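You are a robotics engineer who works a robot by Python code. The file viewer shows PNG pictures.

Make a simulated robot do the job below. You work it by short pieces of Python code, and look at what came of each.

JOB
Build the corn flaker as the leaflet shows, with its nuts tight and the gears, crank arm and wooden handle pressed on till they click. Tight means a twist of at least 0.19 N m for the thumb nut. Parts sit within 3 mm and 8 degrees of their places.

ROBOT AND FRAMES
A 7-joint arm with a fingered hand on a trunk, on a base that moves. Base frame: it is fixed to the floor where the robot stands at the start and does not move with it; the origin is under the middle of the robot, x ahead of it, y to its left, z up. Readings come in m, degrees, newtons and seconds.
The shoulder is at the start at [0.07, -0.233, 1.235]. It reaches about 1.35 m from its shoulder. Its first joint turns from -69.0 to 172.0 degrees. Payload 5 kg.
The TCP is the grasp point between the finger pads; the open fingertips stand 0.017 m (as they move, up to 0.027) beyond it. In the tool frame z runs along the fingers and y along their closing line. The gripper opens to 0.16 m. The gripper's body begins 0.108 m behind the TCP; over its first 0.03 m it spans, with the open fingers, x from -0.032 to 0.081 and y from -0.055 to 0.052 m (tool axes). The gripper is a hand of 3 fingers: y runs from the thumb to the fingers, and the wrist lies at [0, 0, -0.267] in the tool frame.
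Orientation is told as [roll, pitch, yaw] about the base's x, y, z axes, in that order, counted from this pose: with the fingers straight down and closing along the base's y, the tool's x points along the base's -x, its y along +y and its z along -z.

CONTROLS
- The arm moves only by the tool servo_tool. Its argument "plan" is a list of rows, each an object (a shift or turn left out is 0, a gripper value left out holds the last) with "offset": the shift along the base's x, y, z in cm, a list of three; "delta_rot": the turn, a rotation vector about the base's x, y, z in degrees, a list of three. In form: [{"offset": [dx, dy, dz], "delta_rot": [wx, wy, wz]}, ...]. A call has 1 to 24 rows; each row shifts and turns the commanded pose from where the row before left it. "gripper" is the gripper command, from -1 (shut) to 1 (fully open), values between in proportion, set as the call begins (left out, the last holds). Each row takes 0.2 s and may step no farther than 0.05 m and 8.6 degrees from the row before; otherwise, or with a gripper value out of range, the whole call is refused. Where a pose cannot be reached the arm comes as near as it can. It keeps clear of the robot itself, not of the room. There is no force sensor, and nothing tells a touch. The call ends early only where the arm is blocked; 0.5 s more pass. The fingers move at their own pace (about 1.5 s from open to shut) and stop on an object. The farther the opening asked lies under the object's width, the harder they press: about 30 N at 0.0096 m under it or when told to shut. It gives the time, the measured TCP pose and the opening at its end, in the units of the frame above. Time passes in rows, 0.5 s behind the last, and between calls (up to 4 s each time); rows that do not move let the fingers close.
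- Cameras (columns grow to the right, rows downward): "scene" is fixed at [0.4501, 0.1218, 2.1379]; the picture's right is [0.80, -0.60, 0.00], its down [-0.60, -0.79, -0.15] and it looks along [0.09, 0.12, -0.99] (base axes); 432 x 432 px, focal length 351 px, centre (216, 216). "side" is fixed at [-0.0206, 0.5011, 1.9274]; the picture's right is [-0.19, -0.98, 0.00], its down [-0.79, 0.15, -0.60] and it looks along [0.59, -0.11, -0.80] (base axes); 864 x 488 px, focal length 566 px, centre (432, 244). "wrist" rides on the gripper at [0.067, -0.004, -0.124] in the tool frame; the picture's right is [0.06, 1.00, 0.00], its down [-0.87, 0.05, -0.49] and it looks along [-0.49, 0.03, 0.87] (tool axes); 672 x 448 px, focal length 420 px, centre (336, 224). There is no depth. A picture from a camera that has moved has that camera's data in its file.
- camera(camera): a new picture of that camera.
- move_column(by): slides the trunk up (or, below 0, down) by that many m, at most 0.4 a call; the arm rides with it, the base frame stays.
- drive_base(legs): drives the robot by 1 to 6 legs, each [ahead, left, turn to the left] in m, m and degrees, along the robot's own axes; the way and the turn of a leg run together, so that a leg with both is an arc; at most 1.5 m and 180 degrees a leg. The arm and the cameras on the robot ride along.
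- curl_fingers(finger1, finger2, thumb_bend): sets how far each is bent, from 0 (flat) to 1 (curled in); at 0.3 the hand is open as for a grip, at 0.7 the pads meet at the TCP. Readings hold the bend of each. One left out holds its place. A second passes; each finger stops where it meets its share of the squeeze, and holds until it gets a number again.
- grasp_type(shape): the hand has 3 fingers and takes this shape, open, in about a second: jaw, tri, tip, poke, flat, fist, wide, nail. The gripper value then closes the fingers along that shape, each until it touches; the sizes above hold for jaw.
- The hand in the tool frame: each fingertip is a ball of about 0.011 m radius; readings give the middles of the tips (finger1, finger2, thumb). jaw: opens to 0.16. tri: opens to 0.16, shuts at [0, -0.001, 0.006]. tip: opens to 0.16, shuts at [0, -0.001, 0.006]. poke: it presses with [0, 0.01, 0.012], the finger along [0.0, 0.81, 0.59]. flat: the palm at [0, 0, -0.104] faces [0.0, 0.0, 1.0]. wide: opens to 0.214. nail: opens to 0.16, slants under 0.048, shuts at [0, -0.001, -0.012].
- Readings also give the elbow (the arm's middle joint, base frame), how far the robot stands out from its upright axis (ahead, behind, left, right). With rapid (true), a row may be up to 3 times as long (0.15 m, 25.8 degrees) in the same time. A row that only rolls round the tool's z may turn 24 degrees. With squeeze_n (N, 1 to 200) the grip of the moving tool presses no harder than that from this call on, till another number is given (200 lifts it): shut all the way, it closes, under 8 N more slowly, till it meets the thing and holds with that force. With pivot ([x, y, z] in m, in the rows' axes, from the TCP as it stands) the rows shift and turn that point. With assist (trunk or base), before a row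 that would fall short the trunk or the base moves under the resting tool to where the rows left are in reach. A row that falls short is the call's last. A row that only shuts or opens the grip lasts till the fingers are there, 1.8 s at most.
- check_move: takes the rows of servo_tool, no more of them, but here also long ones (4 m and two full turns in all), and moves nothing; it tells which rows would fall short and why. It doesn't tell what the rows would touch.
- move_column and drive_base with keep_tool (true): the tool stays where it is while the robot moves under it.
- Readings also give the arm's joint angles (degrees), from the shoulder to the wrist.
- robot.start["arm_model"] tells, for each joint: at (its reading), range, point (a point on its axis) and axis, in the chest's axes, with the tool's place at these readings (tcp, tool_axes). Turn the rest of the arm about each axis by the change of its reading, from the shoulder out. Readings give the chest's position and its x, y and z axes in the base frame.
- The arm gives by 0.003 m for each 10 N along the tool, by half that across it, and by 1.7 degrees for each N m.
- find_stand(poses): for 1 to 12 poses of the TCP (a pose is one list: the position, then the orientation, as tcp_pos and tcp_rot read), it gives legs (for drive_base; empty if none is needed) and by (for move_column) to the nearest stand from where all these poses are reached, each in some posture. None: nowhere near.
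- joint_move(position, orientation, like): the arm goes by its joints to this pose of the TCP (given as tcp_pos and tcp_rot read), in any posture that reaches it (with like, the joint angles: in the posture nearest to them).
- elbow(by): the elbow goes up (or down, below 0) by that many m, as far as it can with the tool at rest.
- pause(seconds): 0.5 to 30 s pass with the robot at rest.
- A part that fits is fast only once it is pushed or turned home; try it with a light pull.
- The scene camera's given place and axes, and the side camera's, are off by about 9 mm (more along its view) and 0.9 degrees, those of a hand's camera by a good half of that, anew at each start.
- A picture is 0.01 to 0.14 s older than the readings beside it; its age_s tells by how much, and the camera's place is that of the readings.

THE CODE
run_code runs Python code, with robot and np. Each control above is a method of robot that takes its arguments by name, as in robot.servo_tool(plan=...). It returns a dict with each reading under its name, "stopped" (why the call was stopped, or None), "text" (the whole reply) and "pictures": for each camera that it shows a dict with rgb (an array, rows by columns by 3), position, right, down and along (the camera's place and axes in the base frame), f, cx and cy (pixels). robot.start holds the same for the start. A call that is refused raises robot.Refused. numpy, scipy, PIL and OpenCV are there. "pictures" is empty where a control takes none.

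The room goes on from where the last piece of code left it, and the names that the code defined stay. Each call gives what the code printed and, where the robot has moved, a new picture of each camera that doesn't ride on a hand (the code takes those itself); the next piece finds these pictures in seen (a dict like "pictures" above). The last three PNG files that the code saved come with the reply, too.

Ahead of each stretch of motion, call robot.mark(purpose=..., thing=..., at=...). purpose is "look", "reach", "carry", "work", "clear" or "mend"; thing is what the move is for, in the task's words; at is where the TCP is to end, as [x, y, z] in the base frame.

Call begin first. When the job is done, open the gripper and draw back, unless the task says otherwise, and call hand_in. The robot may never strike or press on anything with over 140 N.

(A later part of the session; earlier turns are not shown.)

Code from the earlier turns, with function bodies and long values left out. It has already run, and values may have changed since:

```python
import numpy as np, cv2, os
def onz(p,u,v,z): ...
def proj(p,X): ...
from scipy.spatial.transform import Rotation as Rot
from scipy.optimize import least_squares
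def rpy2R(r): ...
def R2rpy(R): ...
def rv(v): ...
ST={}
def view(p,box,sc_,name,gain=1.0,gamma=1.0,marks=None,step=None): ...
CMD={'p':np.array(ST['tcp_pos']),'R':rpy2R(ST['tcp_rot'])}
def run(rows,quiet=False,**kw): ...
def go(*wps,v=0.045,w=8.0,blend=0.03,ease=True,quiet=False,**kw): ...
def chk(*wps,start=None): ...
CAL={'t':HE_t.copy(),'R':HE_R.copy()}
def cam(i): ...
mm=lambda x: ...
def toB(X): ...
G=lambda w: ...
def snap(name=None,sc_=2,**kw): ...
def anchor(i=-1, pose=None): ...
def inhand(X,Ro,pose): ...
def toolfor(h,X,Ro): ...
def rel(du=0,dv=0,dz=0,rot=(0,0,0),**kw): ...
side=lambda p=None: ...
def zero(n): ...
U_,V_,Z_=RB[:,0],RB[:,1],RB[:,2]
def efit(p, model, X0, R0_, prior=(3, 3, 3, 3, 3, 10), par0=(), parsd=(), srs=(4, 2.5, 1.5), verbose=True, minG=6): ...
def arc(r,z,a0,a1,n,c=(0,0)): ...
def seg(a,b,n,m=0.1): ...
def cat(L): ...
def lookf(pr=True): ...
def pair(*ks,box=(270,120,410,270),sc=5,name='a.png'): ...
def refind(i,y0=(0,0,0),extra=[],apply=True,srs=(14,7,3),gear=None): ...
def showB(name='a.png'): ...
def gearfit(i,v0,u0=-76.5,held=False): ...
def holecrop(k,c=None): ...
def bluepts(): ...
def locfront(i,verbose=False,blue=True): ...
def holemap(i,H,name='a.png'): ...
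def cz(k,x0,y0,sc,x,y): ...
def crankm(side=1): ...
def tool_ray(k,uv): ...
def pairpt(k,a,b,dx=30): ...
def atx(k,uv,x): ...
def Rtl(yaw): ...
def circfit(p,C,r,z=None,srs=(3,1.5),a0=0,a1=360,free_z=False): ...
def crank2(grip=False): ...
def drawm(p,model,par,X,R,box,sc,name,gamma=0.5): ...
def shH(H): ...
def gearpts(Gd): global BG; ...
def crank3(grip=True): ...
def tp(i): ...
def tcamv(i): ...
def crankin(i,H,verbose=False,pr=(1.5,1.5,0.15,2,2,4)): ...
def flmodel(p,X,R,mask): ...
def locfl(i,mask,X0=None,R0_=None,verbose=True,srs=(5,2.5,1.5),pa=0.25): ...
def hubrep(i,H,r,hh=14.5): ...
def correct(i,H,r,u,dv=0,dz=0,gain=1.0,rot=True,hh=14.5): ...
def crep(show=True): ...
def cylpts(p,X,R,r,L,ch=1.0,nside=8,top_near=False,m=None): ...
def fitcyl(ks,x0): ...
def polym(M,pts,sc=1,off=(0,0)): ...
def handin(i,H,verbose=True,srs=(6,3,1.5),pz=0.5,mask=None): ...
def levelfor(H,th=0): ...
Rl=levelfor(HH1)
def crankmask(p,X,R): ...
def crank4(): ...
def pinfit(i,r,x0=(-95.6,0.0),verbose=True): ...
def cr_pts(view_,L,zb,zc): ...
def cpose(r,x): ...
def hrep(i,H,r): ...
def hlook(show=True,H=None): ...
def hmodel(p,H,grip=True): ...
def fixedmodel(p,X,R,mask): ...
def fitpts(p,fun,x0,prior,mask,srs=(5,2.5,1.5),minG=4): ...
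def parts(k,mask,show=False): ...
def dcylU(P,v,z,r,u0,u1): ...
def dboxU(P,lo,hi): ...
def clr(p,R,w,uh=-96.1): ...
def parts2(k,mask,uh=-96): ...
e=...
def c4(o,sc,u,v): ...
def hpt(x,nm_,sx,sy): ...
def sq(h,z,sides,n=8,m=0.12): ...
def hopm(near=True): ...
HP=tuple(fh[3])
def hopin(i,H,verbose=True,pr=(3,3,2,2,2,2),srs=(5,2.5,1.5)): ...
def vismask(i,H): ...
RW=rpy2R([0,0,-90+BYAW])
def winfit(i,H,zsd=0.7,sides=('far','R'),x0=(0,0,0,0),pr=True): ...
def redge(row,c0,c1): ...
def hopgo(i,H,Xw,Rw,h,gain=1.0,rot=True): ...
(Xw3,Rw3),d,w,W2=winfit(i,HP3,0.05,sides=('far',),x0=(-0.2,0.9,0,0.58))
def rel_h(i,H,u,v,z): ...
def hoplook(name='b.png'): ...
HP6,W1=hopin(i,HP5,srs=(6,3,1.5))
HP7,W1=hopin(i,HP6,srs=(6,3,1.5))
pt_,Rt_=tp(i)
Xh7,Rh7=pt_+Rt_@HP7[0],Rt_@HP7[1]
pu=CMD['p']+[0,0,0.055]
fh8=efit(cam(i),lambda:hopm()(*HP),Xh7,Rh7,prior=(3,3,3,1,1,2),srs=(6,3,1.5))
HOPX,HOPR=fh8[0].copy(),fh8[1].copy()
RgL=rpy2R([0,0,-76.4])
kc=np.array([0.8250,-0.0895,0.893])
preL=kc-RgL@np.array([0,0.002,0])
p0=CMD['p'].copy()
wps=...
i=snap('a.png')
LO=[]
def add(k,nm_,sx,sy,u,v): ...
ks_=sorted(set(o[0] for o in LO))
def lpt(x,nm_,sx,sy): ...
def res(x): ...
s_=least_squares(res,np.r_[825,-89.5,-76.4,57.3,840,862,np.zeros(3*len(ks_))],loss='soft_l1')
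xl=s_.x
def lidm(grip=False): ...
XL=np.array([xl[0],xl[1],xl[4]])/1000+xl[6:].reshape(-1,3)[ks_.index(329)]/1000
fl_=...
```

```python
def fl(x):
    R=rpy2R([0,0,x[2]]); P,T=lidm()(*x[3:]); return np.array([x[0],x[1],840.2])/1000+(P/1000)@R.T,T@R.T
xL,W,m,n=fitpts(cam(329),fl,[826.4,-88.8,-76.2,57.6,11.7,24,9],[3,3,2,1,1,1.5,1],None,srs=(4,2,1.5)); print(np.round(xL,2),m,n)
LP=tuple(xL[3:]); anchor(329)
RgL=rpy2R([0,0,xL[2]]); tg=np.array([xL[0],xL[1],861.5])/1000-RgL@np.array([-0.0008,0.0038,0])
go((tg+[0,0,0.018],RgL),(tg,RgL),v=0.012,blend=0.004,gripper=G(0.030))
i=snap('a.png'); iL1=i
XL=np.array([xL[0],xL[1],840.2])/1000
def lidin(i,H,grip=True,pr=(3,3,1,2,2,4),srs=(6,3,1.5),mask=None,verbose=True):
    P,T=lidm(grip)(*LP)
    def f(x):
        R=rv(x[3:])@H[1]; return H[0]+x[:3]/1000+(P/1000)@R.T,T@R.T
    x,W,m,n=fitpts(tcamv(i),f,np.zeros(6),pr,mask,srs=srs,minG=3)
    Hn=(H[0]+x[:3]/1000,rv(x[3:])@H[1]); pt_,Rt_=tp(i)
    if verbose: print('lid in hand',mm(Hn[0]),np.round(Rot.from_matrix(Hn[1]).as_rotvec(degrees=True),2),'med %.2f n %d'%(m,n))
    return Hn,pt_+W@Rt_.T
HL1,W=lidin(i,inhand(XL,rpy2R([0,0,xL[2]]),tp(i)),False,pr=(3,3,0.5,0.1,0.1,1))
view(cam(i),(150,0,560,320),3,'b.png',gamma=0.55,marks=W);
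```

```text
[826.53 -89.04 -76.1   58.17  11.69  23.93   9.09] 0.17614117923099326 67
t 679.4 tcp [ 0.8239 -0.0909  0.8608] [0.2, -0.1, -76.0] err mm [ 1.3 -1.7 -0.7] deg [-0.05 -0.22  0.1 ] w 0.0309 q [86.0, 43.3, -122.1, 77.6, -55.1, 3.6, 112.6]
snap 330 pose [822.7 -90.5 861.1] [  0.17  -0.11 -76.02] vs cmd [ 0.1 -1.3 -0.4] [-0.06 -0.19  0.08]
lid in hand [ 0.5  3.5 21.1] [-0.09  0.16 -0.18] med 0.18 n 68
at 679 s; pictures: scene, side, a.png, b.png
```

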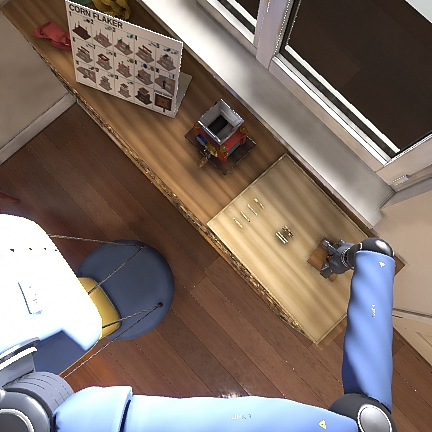

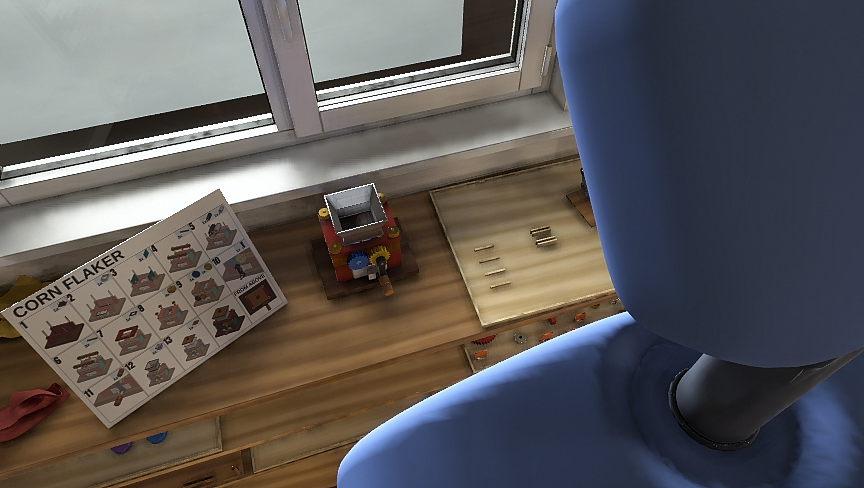

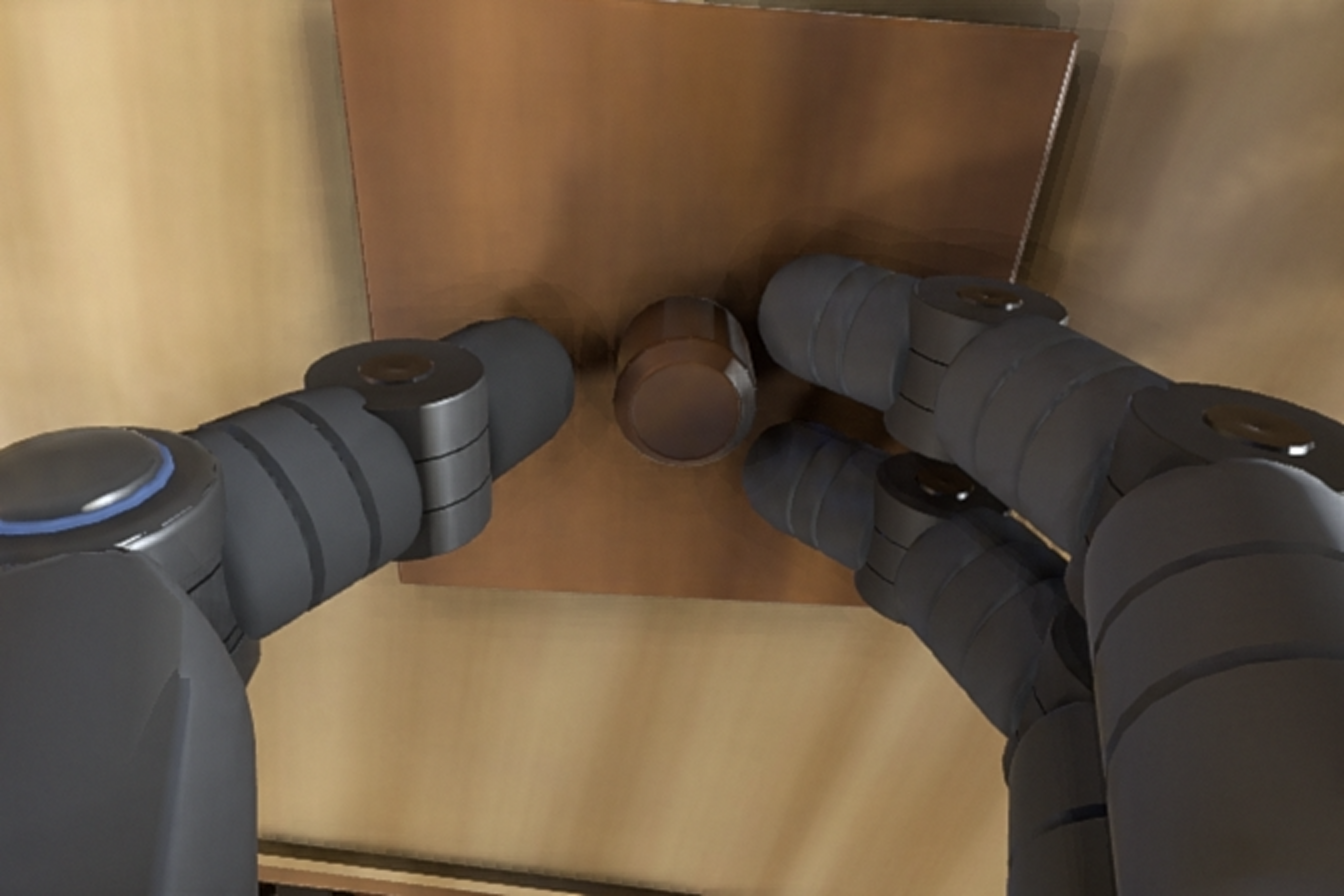

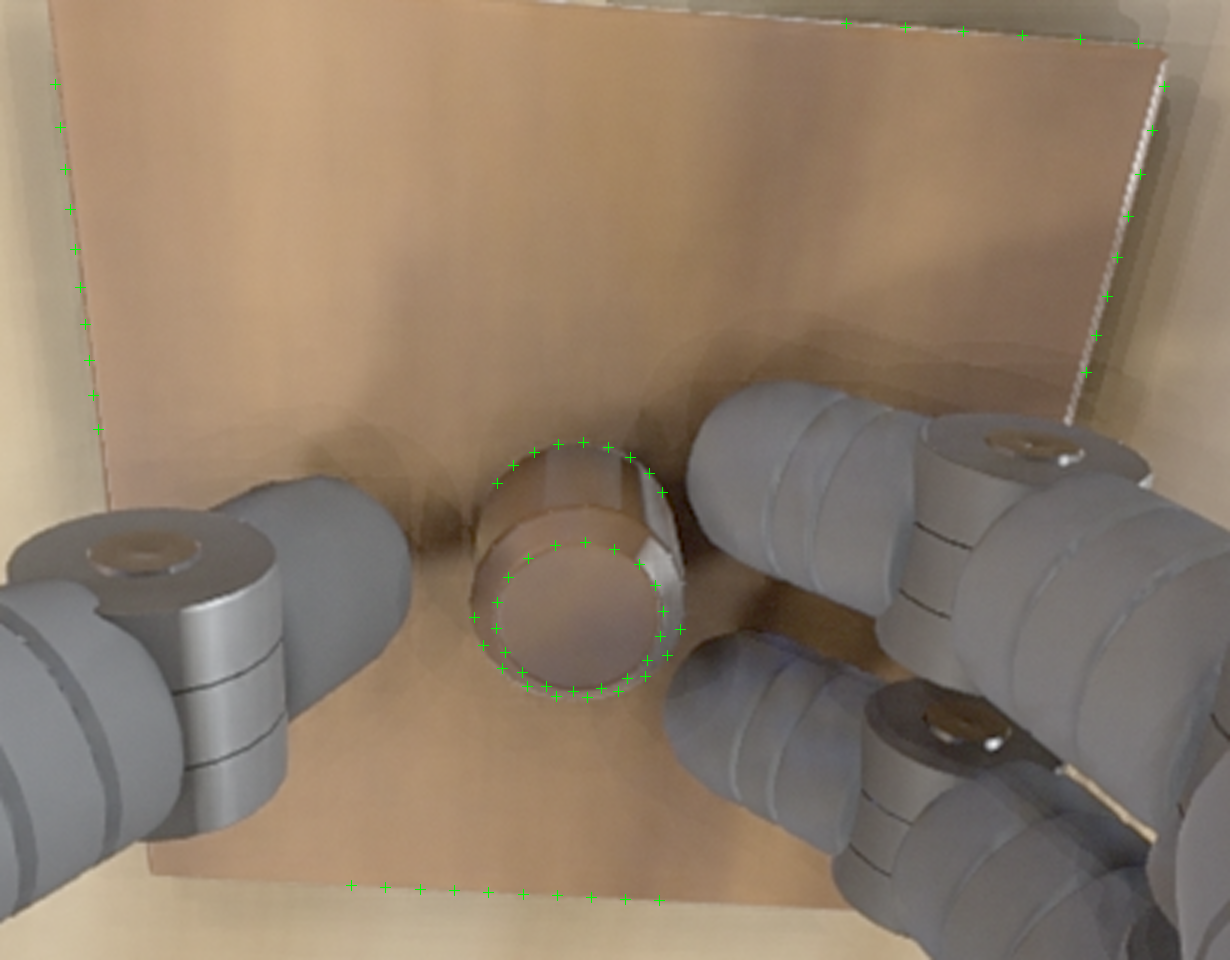

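```python
print(HL1, LP, HP, HOPX, R2rpy(HOPR))
robot.mark(purpose='reach',thing='lid',at=[0.8227,-0.0905,0.8611])
r=run(zero(4),gripper=G(0.008),squeeze_n=22)
print(r['text'])
iL2=snap('a.png')
```

```text
(array([0.0005, 0.0035, 0.0211]), array([[ 1.    ,  0.0031,  0.0028],
       [-0.0031,  1.    ,  0.0015],
       [-0.0028, -0.0015,  1.    ]])) (np.float64(58.16662609993832), np.float64(11.690887068187374), np.float64(23.93173810047684), np.float64(9.08769182975432)) (np.float64(56.30514956672273), np.float64(66.79257218588289), np.float64(2.9), np.float64(38.60328671881769), np.float64(32.7527514320633)) [0.7806 0.5126 0.9434] [  0.1146  -0.0856 -81.6016]
t 681.4 tcp [ 0.824  -0.0908  0.8607] [0.2, -0.1, -76.0] err mm [ 1.4 -1.6 -0.8] deg [-0.05 -0.22  0.1 ] w 0.0146 q [86.0, 43.4, -122.0, 77.6, -55.1, 3.6, 112.5]
clock: 681.4
tcp_pos: [0.824, -0.0908, 0.8607]
tcp_rot: [0.2, -0.1, -76.0]
grip_width: 0.0146
shape: jaw
bend: [0.66, 0.69, 0.66]
fingertips: [[0.0151, 0.018, 0.0058], [-0.0156, 0.0137, 0.0049], [-0.0002, -0.0177, 0.0039]]
joint angles: [86.0, 43.4, -122.0, 77.6, -55.1, 3.6, 112.5]
elbow: [0.5003, -0.2403, 1.4651]
joints allow a turn about the tool's z of: [70.0, -290.0]
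trunk travel left (down, up): [-0.905, 0.035]
robot x, y, heading: [0.0027, 0.3549, 0.2]
stands out: [0.894, 0.28, 0.28, 0.7]
chest position: [0.0079, 0.3445, 1.5159]
chest axes: [[1.0, 0.0018, -0.005], [-0.0018, 1.0, 0.0049], [0.005, -0.0049, 1.0]]
snap 331 pose [822.8 -90.3 861. ] [  0.18  -0.09 -76.01] vs cmd [ 0.2 -1.2 -0.5] [-0.05 -0.19  0.08]
at 681 s; pictures: scene, side, a.png
```

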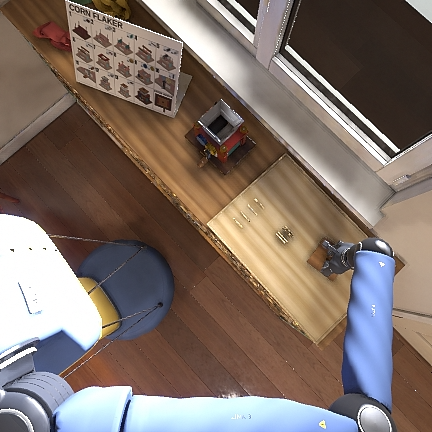

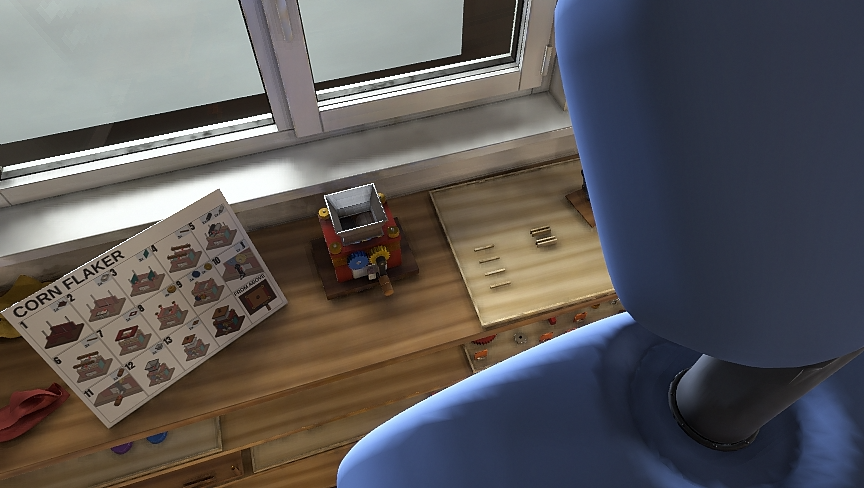

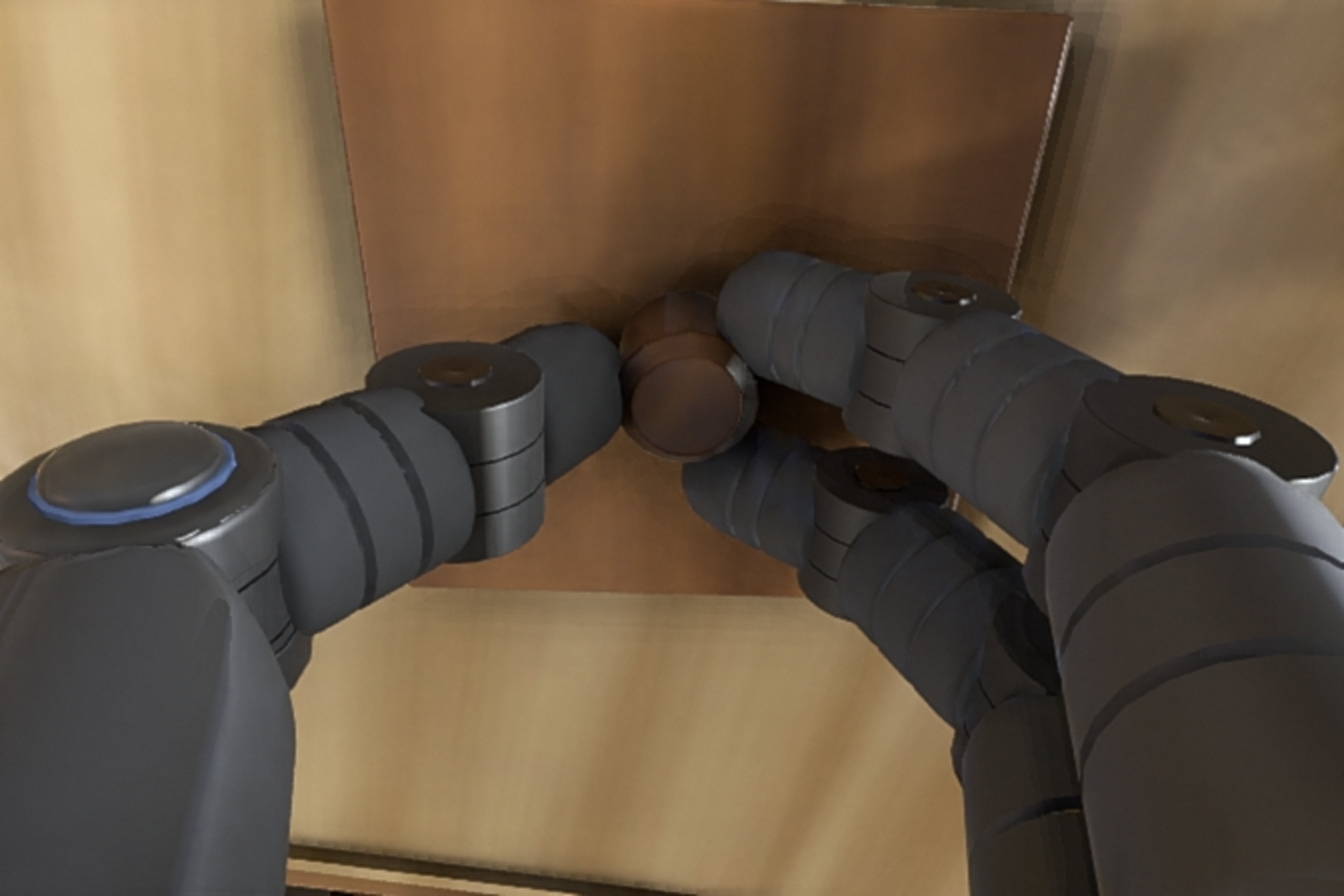

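```python
HL2,W=lidin(iL2,HL1)
view(cam(iL2),(100,0,600,333),2.5,'a.png',gamma=0.8,marks=W)
view(side(seen['side']),(440,170,620,320),6,'b.png')
```

```text
lid in hand [ 1.   3.7 21.5] [-0.11  0.21 -1.84] med 0.18 n 49
at 681 s; pictures: a.png, b.png
```

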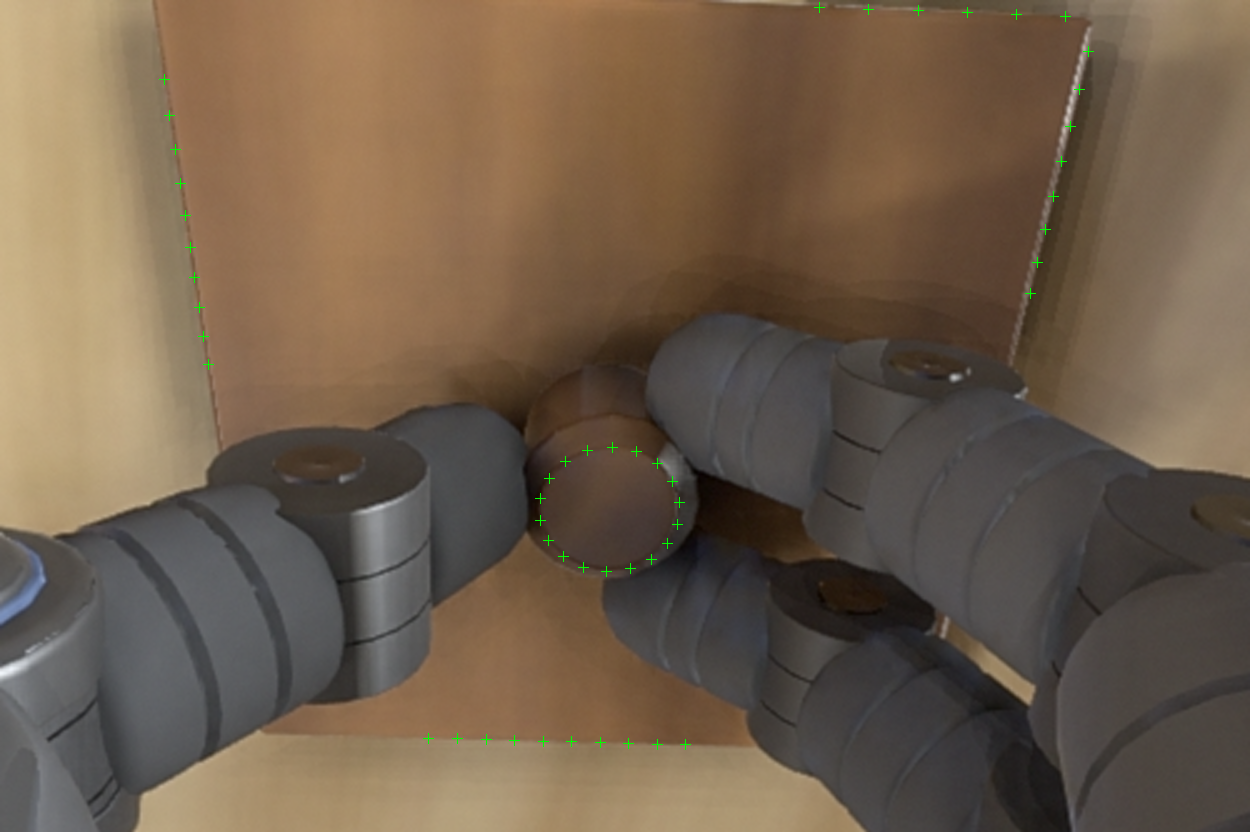

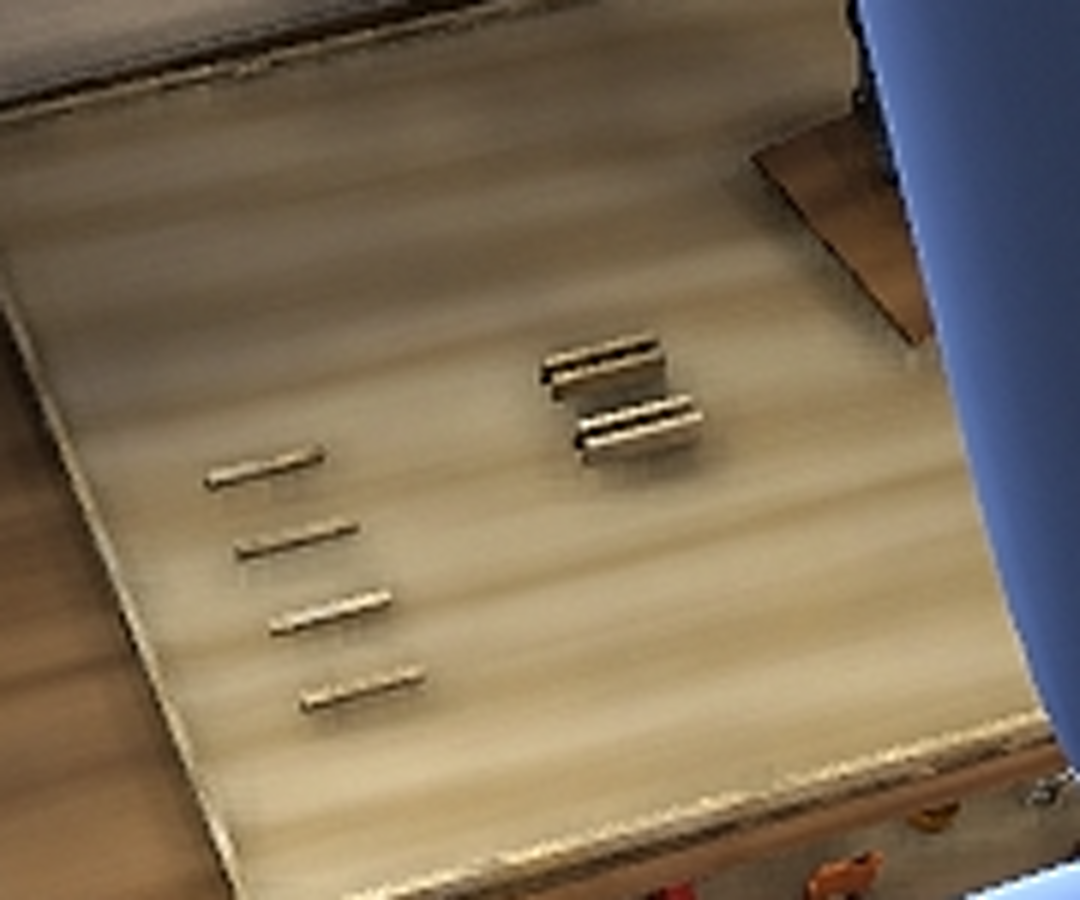

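```python
XL=HOPX+np.array([0,0,0.0718])   # seated lid top centre (first estimate)
pT,RT=toolfor(HL2,XL,HOPR)
print(mm(pT),R2rpy(RT))
robot.mark(purpose='carry',thing='lid',at=[float(x) for x in pT])
r=go((CMD['p']+[0,0,0.045],CMD['R']),v=0.02)
iL3=snap('a.png')
HL3,W=lidin(iL3,HL2)
view(cam(iL3),(100,0,600,333),2.5,'a.png',gamma=0.8,marks=W)
print(r['fingertips'],r['grip_width'])
```

```text
[ 777.   511.3 1036.7] [  0.0117  -0.2962 -83.4459]
t 682.7 tcp [ 0.8238 -0.0888  0.9058] [0.2, -0.1, -76.0] err mm [ 1.2  0.4 -0.7] deg [-0.05 -0.22  0.1 ] w 0.0149 q [89.9, 44.9, -121.9, 81.0, -58.0, 4.1, 113.6]
snap 332 pose [823.6 -88.9 906.6] [  0.25  -0.04 -75.97] vs cmd [1.  0.3 0.1] [ 0.02 -0.25  0.13]
lid in hand [ 0.7  3.4 21.9] [ 1.53 -0.39 -1.82] med 0.25 n 51
[[0.0151, 0.018, 0.0058], [-0.0156, 0.0137, 0.0049], [0.0002, -0.0164, 0.0044]] 0.0149
at 683 s; pictures: scene, side, a.png
```

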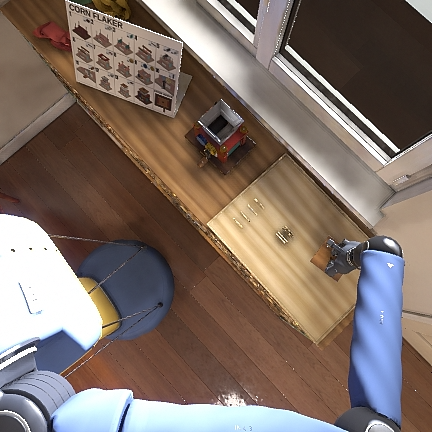

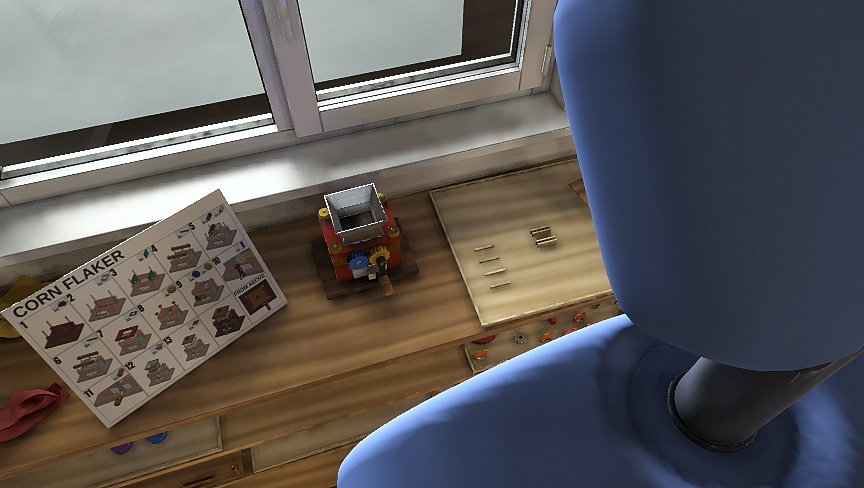

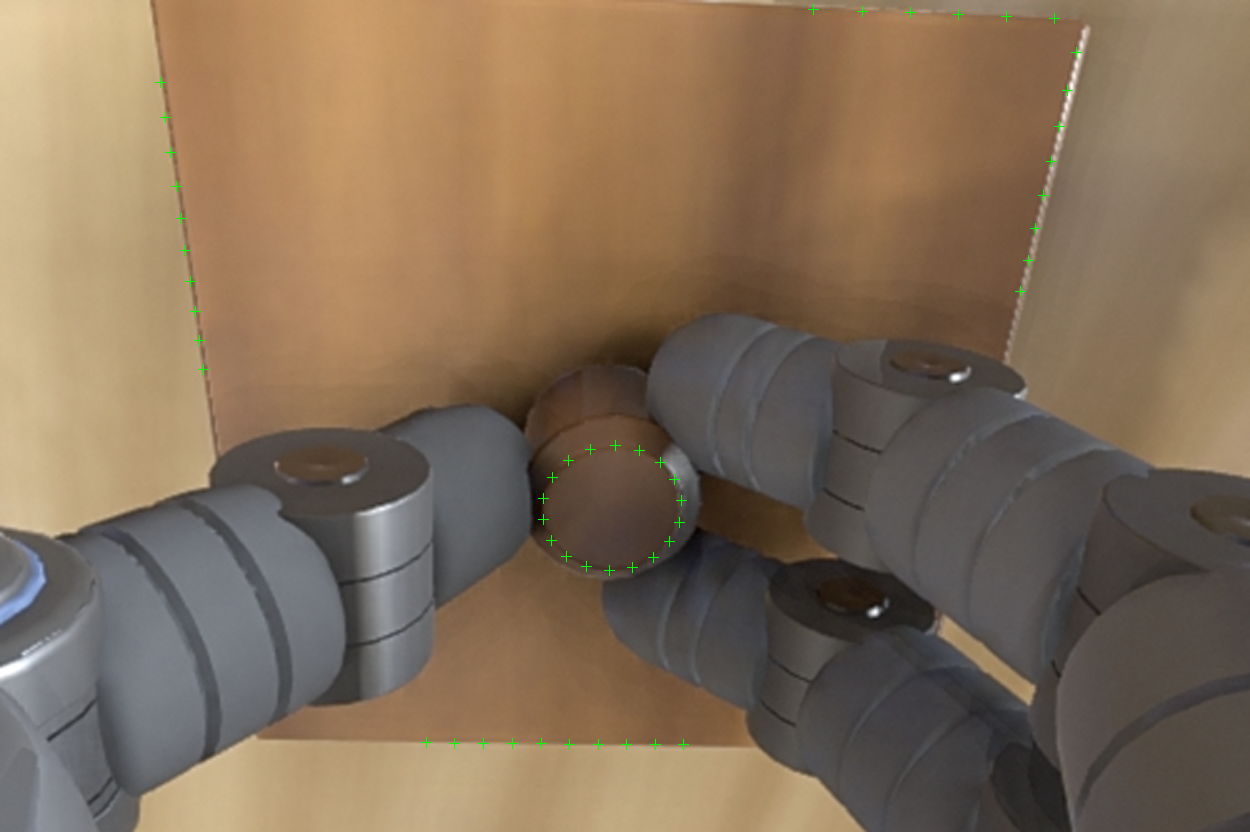

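```python
pT,RT=toolfor(HL3,XL,HOPR)
print(mm(pT),R2rpy(RT))
pl=pT-0.030*U_+np.array([0,0,0.032])
wps=[(np.array([0.818,-0.04,0.96]),CMD['R']),(np.array([0.775,0.33,1.088]),RT),(pl+[0,-0.04,0.012],RT),(pl,RT)]
chk(*wps)
```

```text
[ 776.7  511.3 1037. ] [  1.6417   0.3363 -83.4136]
every row is in reach
fingertips at the last pose, as now bent (base frame): [[0.763, 0.524, 1.065], [0.763, 0.493, 1.065], [0.73, 0.505, 1.065]]
at 683 s; pictures: scene, side
```

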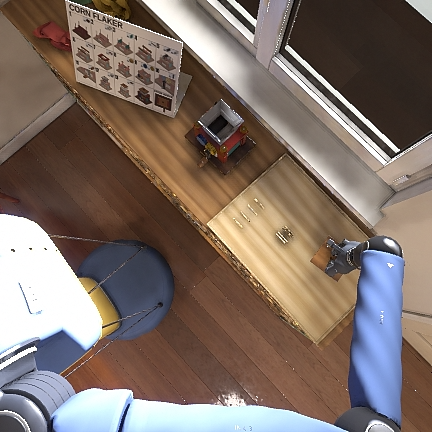

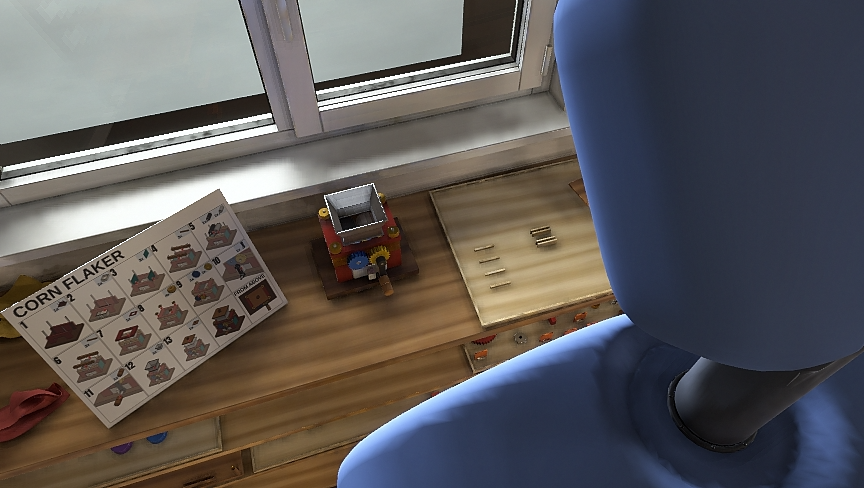

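```python
robot.mark(purpose='carry',thing='lid',at=[float(x) for x in pT])
r=go(*wps,v=0.04)
iL4=snap('a.png')
HL4,W=lidin(iL4,HL3)
print(r['fingertips'],r['grip_width'])
m=hopm(); P,T=m(*HP)
Wh=HOPX+(P/1000)@HOPR.T
view(cam(iL4),(0,0,672,448),2,'a.png',gamma=0.8,marks=np.vstack([W,Wh]))
```

```text
t 686.8 tcp [0.7478 0.5055 1.0716] [1.8, 0.3, -83.2] err mm [ 0.8 -1.1  2.6] deg [-0.02 -0.16  0.21] w 0.0148 q [94.8, 5.2, -106.7, 88.8, -73.0, 3.1, 166.9]
snap 333 pose [ 748.9  505.5 1071.3] [  1.8    0.35 -83.2 ] vs cmd [ 1.8 -1.1  2.3] [ 0.04 -0.15  0.22]
lid in hand [-0.1  3.7 22.8] [ 2.43 -0.24 -1.25] med 0.16 n 45
[[0.0151, 0.018, 0.0058], [-0.0156, 0.0137, 0.0049], [-0.0002, -0.0173, 0.0025]] 0.0148
at 687 s; pictures: scene, side, a.png
```

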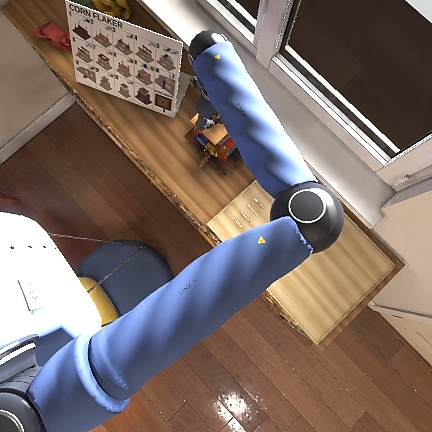

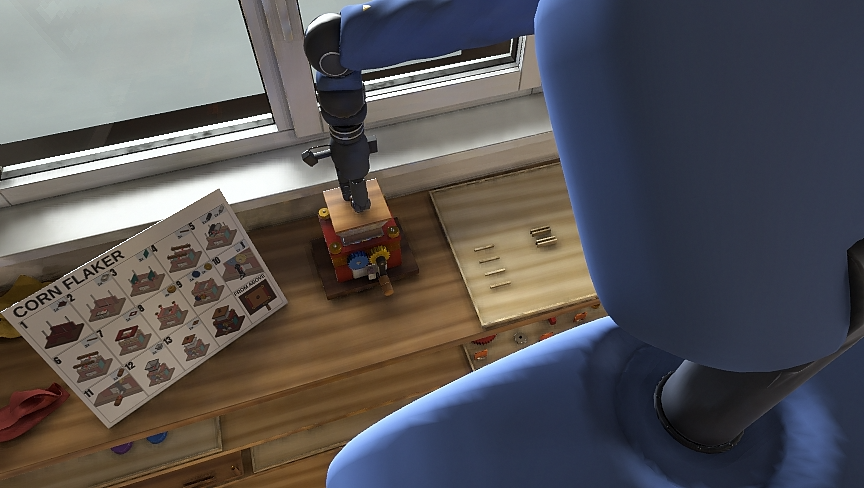

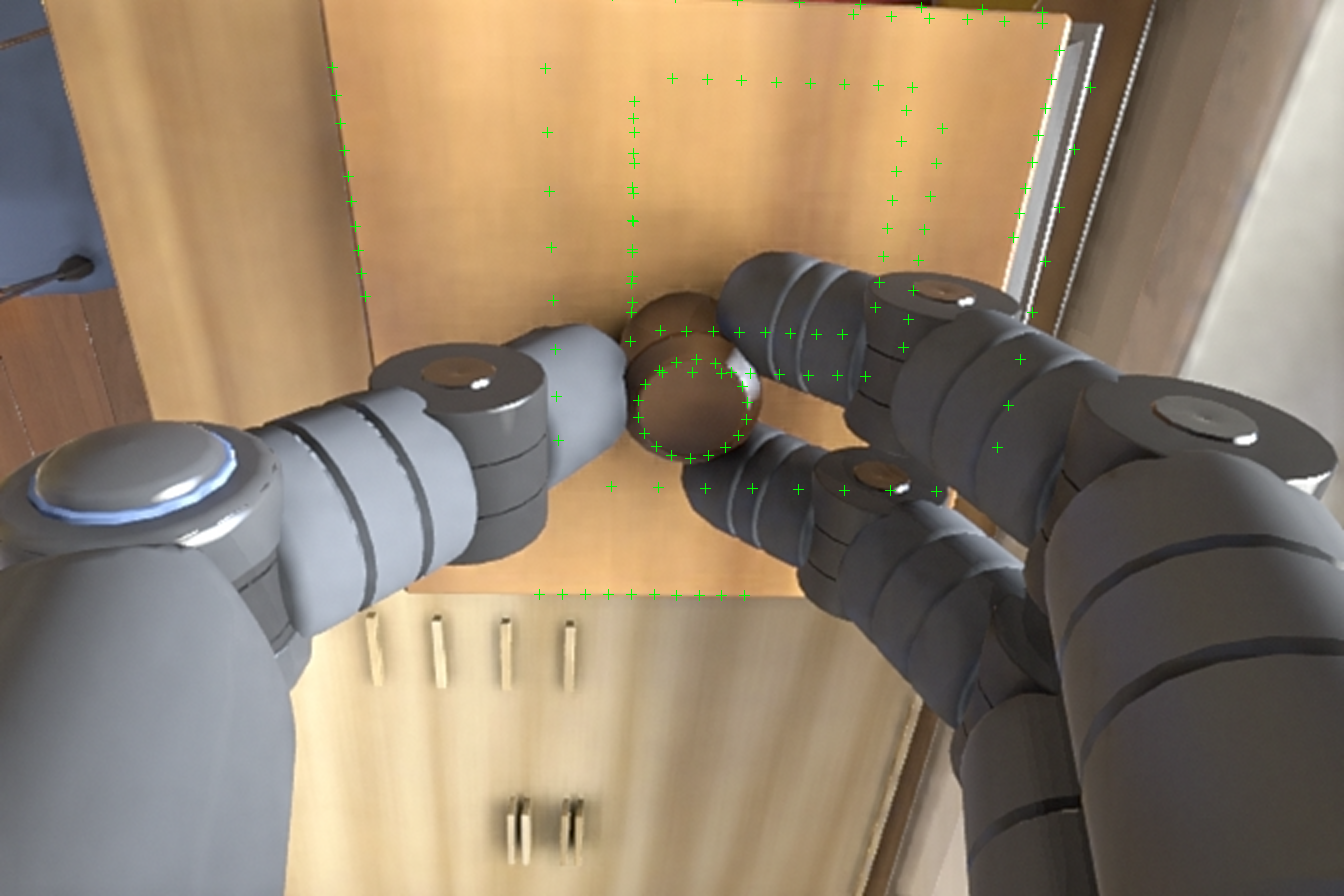

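```python
a=HP[0]; zr=HP[1]
print(P[:5])
cs=np.array([[a,a,-zr],[a-2.9,a-2.9,-zr],[a,a-10,-zr],[a-10,a,-zr],[a-20,a,-zr],[a-30,a,-zr],[a-40,a,-zr],[a-50,a,-zr],[a-60,a,-zr],[a-30,a-2.9,-zr],[a-50,a-2.9,-zr]])
Wc=HOPX+(cs/1000)@HOPR.T
view(cam(iL4),(470,0,590,170),7,'a.png',gamma=1.0,marks=np.vstack([W,Wc]))
view(cam(iL4),(505,0,565,45),20,'b.png',gamma=1.0,marks=Wc)
```

```text
[[ 56.3051 -42.7919 -66.7926]
 [ 56.3051 -30.5657 -66.7926]
 [ 56.3051 -18.3394 -66.7926]
 [ 56.3051  -6.1131 -66.7926]
 [ 56.3051   6.1131 -66.7926]]
at 687 s; pictures: a.png, b.png
```

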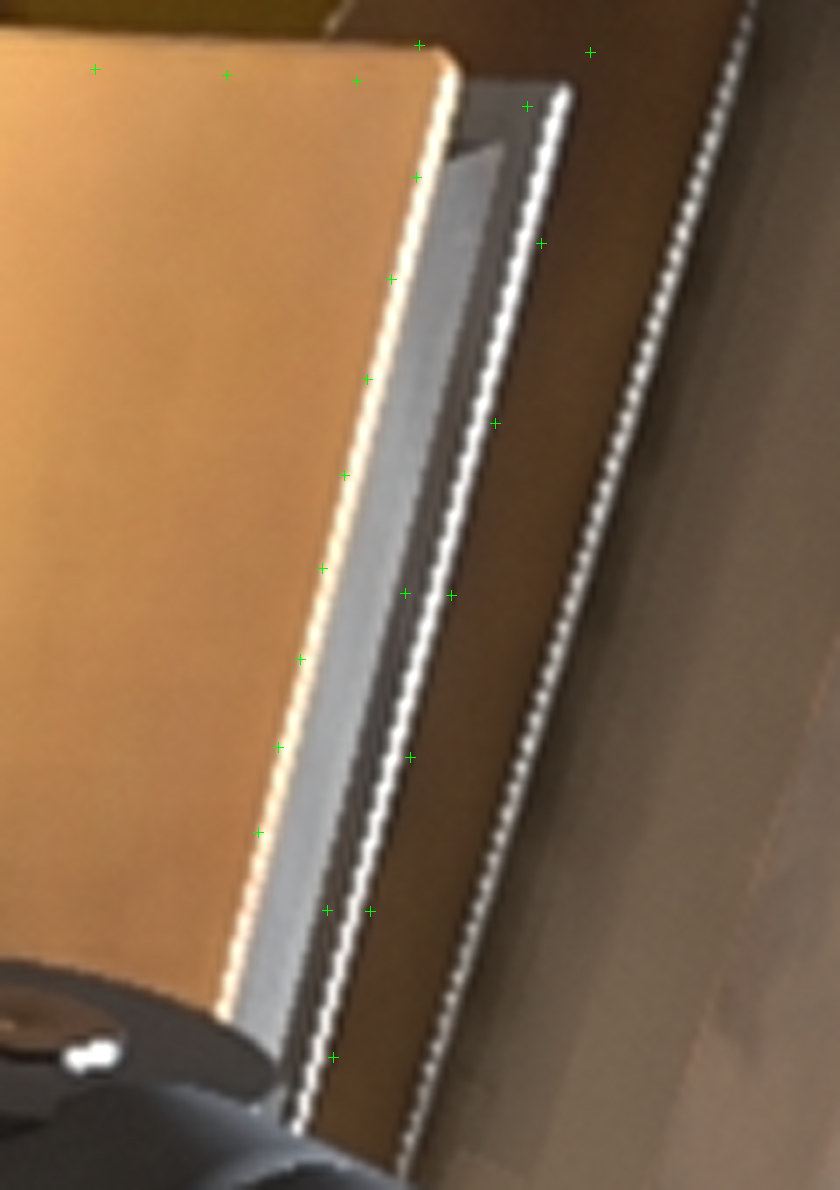

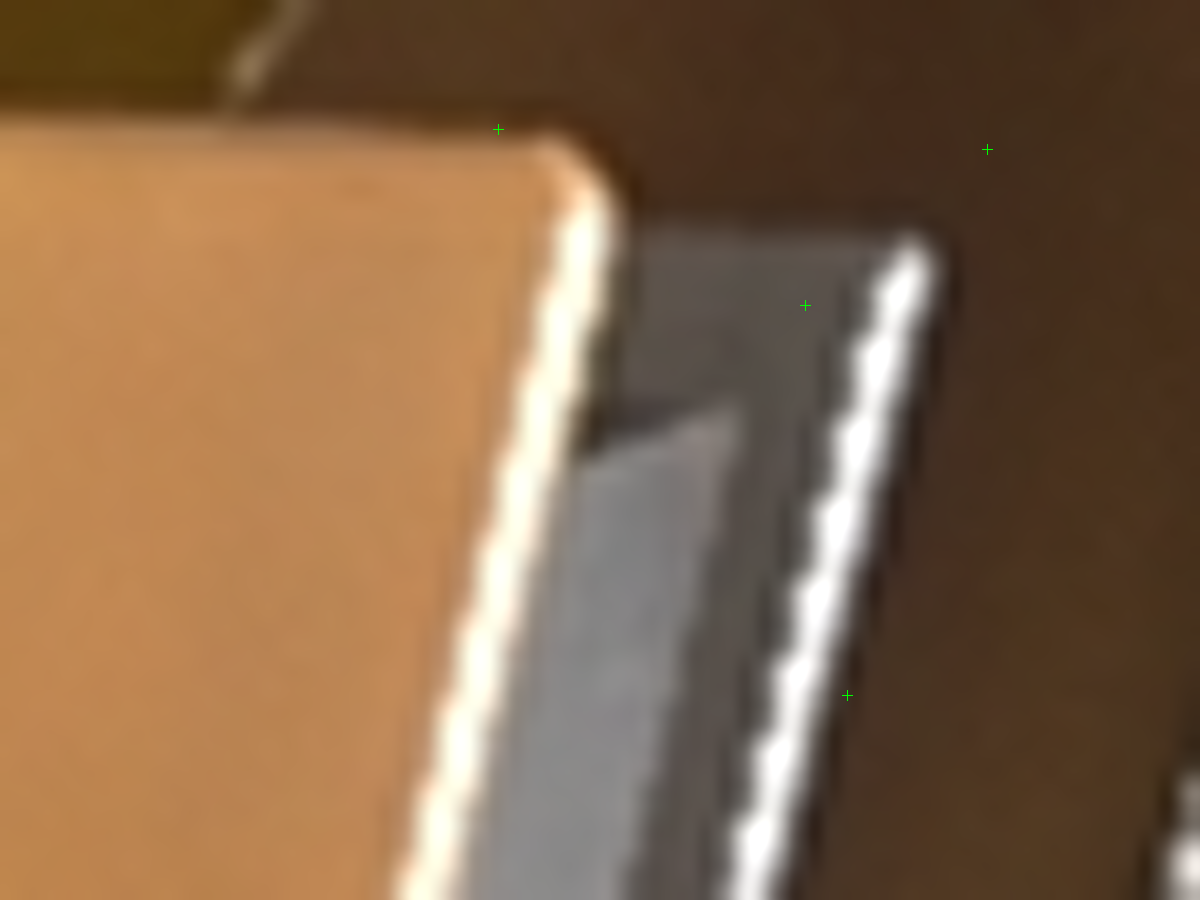

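```python
pt_,Rt_=tp(iL4)
pc=cam(iL4)
print(mm(pt_),mm(CMD['p']))
for nm,uv,h in (('outer',(552.1,11.7),a),('inner',(542.1,20.15),a-2.9)):
    X=onz(pc,uv,1.0102)
    c=X-HOPR@np.array([h,h,0])/1000
    print(nm,mm(X),'centre',mm(c),toB(c))
# rear inner edge, direction
e=[onz(pc,(470+x/7,y/7),1.0102) for x,y in ((503,146),(281,1060))]
d=e[0]-e[1]; print('edge yaw',np.degrees(np.arctan2(d[1],d[0]))-90, 'HOPR yaw',R2rpy(HOPR)[2]+90)
e=[onz(pc,(470+x/7,y/7),1.0102) for x,y in ((562,95),(299,1125))]
d=e[0]-e[1]; print('edge yaw',np.degrees(np.arctan2(d[1],d[0]))-90)
Xl=pt_+Rt_@HL4[0]; Rl=Rt_@HL4[1]; print('lid',mm(Xl),toB(Xl),R2rpy(Rl))
e=[onz(pc,(470+x/7,y/7),Xl[2]) for x,y in ((449,80),(224,1010))]
d=e[0]-e[1]; print('lid edge yaw',np.degrees(np.arctan2(d[1],d[0]))-90, [ (Rl.T@(x-Xl)*1000).round(1) for x in e])
print(toB(HOPX))
```

```text
[ 748.9  505.5 1071.3] [ 747.   506.6 1069. ]
Traceback (most recent call last):
  File "code379", line 5, in <module>
    X=onz(pc,uv,1.0102)
TypeError: onz() missing 1 required positional argument: 'z'
at 687 s; pictures: none, as the robot has not moved
```

```python
for nm,uv,h in (('outer',(552.1,11.7),a),('inner',(542.1,20.15),a-2.9)):
    X=onz(pc,*uv,1.0102)
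    c=X-HOPR@np.array([h,h,0])/1000
    print(nm,mm(X),'centre',mm(c),toB(c))
e=[onz(pc,470+x/7,y/7,1.0102) for x,y in ((503,146),(281,1060))]
d=e[0]-e[1]; print('edge yaw',np.degrees(np.arctan2(d[1],d[0]))-90, 'HOPR yaw',R2rpy(HOPR)[2]+90)
e=[onz(pc,470+x/7,y/7,1.0102) for x,y in ((562,95),(299,1125))]
d=e[0]-e[1]; print('edge yaw',np.degrees(np.arctan2(d[1],d[0]))-90)
Xl=pt_+Rt_@HL4[0]; Rl=Rt_@HL4[1]; print('lid',mm(Xl),toB(Xl),R2rpy(Rl))
e=[onz(pc,470+x/7,y/7,Xl[2]) for x,y in ((449,80),(224,1010))]
d=e[0]-e[1]; print('lid edge yaw',np.degrees(np.arctan2(d[1],d[0]))-90, [ (Rl.T@(x-Xl)*1000).round(1) for x in e])
print(toB(HOPX)); print(pc['position'],pt_+Rt_@CAL['t'])
```

```text
outer [ 827.7  575.  1010.2] centre [ 780.2  511.1 1010.2] [   0.3    0.2 1010.2]
inner [ 824.9  571.4 1010.2] centre [ 779.9  510.7 1010.2] [  -0.    -0.1 1010.2]
edge yaw 8.684463566823695 HOPR yaw 8.398423661034371
edge yaw 8.324141996282464
lid [ 753.2  506.1 1048.6] [ -27.1   -0.5 1048.6] [ -0.6331   0.0972 -81.9448]
lid edge yaw 8.073675075932968 [array([58.4, 58.3, -0.5]), array([14.6, 58.3, -0.6])]
[  0.9   1.6 943.4]
[0.7349 0.5658 1.1963] [0.7349 0.5658 1.1963]
at 687 s; pictures: none, as the robot has not moved
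```

```python
XL=np.array([0.78005,0.5109,1.0152]); RL=rpy2R([0,0,-81.55])
p1,R1=hopgo(iL4,HL4,XL,RL,13.0)
print(mm(p1),R2rpy(R1))
robot.mark(purpose='carry',thing='lid',at=[float(p1[0]),float(p1[1]),1.037])
r=go((p1+[-0.002,0,0.008],R1),(p1,R1),v=0.012,blend=0.008)
iL5=snap('a.png')
HL5,W=lidin(iL5,HL4)
pt_,Rt_=tp(iL5); Xl=pt_+Rt_@HL5[0]; Rl=Rt_@HL5[1]; print('lid',mm(Xl),toB(Xl),R2rpy(Rl))
print(r['fingertips'],r['grip_width'])
view(cam(iL5),(0,0,672,448),2,'a.png',gamma=0.8,marks=W)
```

```text
[ 773.6  511.4 1048.6] [  2.277    0.2554 -83.0161]
t 687.9 tcp [0.7749 0.5124 1.0495] [2.7, 0.4, -83.3] err mm [1.3 1.  0.9] deg [ 0.19 -0.4  -0.29] w 0.0148 q [93.4, 3.9, -107.7, 84.2, -72.0, 2.4, 163.9]
snap 334 pose [ 774.9  512.  1050.4] [  2.61   0.29 -83.21] vs cmd [1.3 0.6 1.8] [ 0.08 -0.33 -0.19]
lid in hand [ 0.7  3.8 21.7] [ 2.    0.04 -1.21] med 0.09 n 46
lid [ 779.6  513.4 1028.8] [   0.1    2.6 1028.8] [  0.6163   0.2956 -81.9943]
[[0.0151, 0.018, 0.0058], [-0.0156, 0.0137, 0.0049], [-0.0002, -0.0173, 0.0025]] 0.0148
at 688 s; pictures: scene, side, a.png
```

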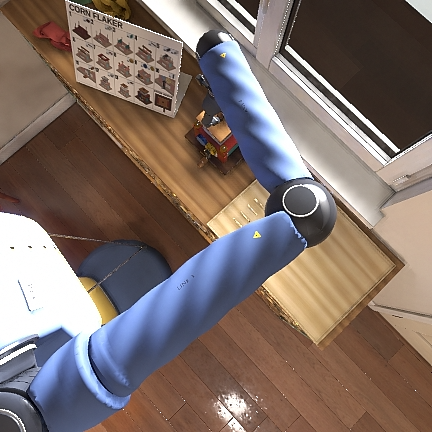

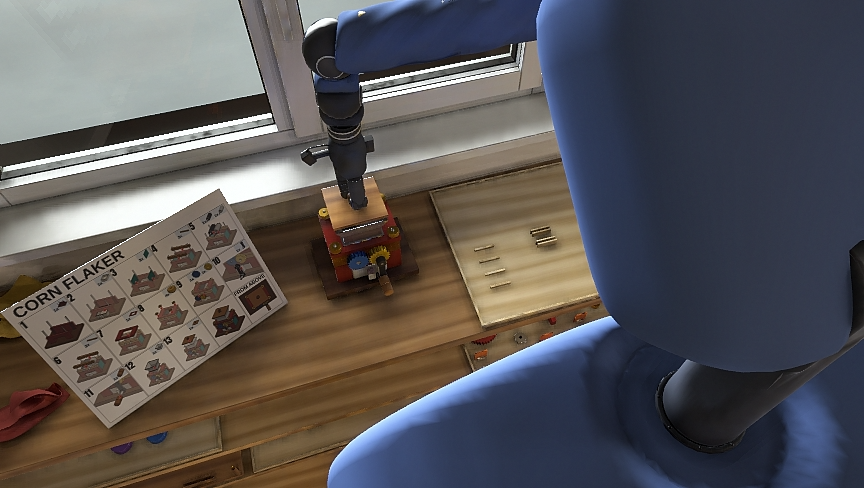

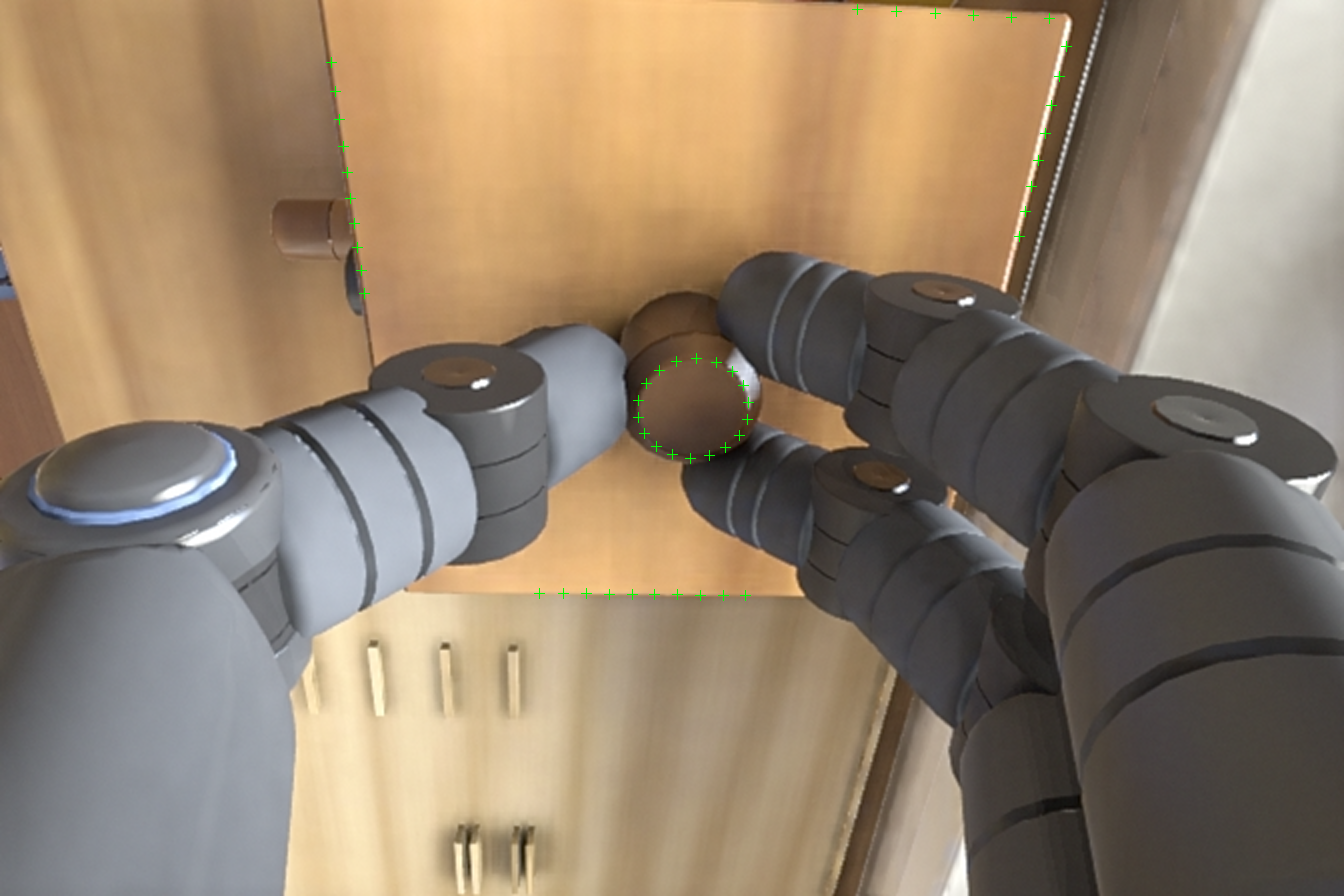

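```python
sp=side(seen['side'])
al=LP[0]
Cl=np.array([Xl+Rl@np.array([sx*al,sy*al,0])/1000 for sx in(-1,1) for sy in(-1,1)])
Ch=np.array([np.array([0.78005,0.5109,1.0102])+RL@np.array([sx*a,sy*a,0])/1000 for sx in(-1,1) for sy in(-1,1)])
print(proj(sp,Cl).round(1),proj(sp,Ch).round(1))
view(sp,(310,170,410,260),12,'a.png',marks=np.vstack([Cl,Ch]))
view(sp,(310,170,410,260),12,'b.png')
```

```text
[[388.8 215.7]
 [373.6 176.4]
 [333.5 230. ]
 [321.  189.2]] [[389.5 220.2]
 [374.6 182.8]
 [336.9 234.4]
 [324.5 195.6]]
at 688 s; pictures: a.png, b.png
```

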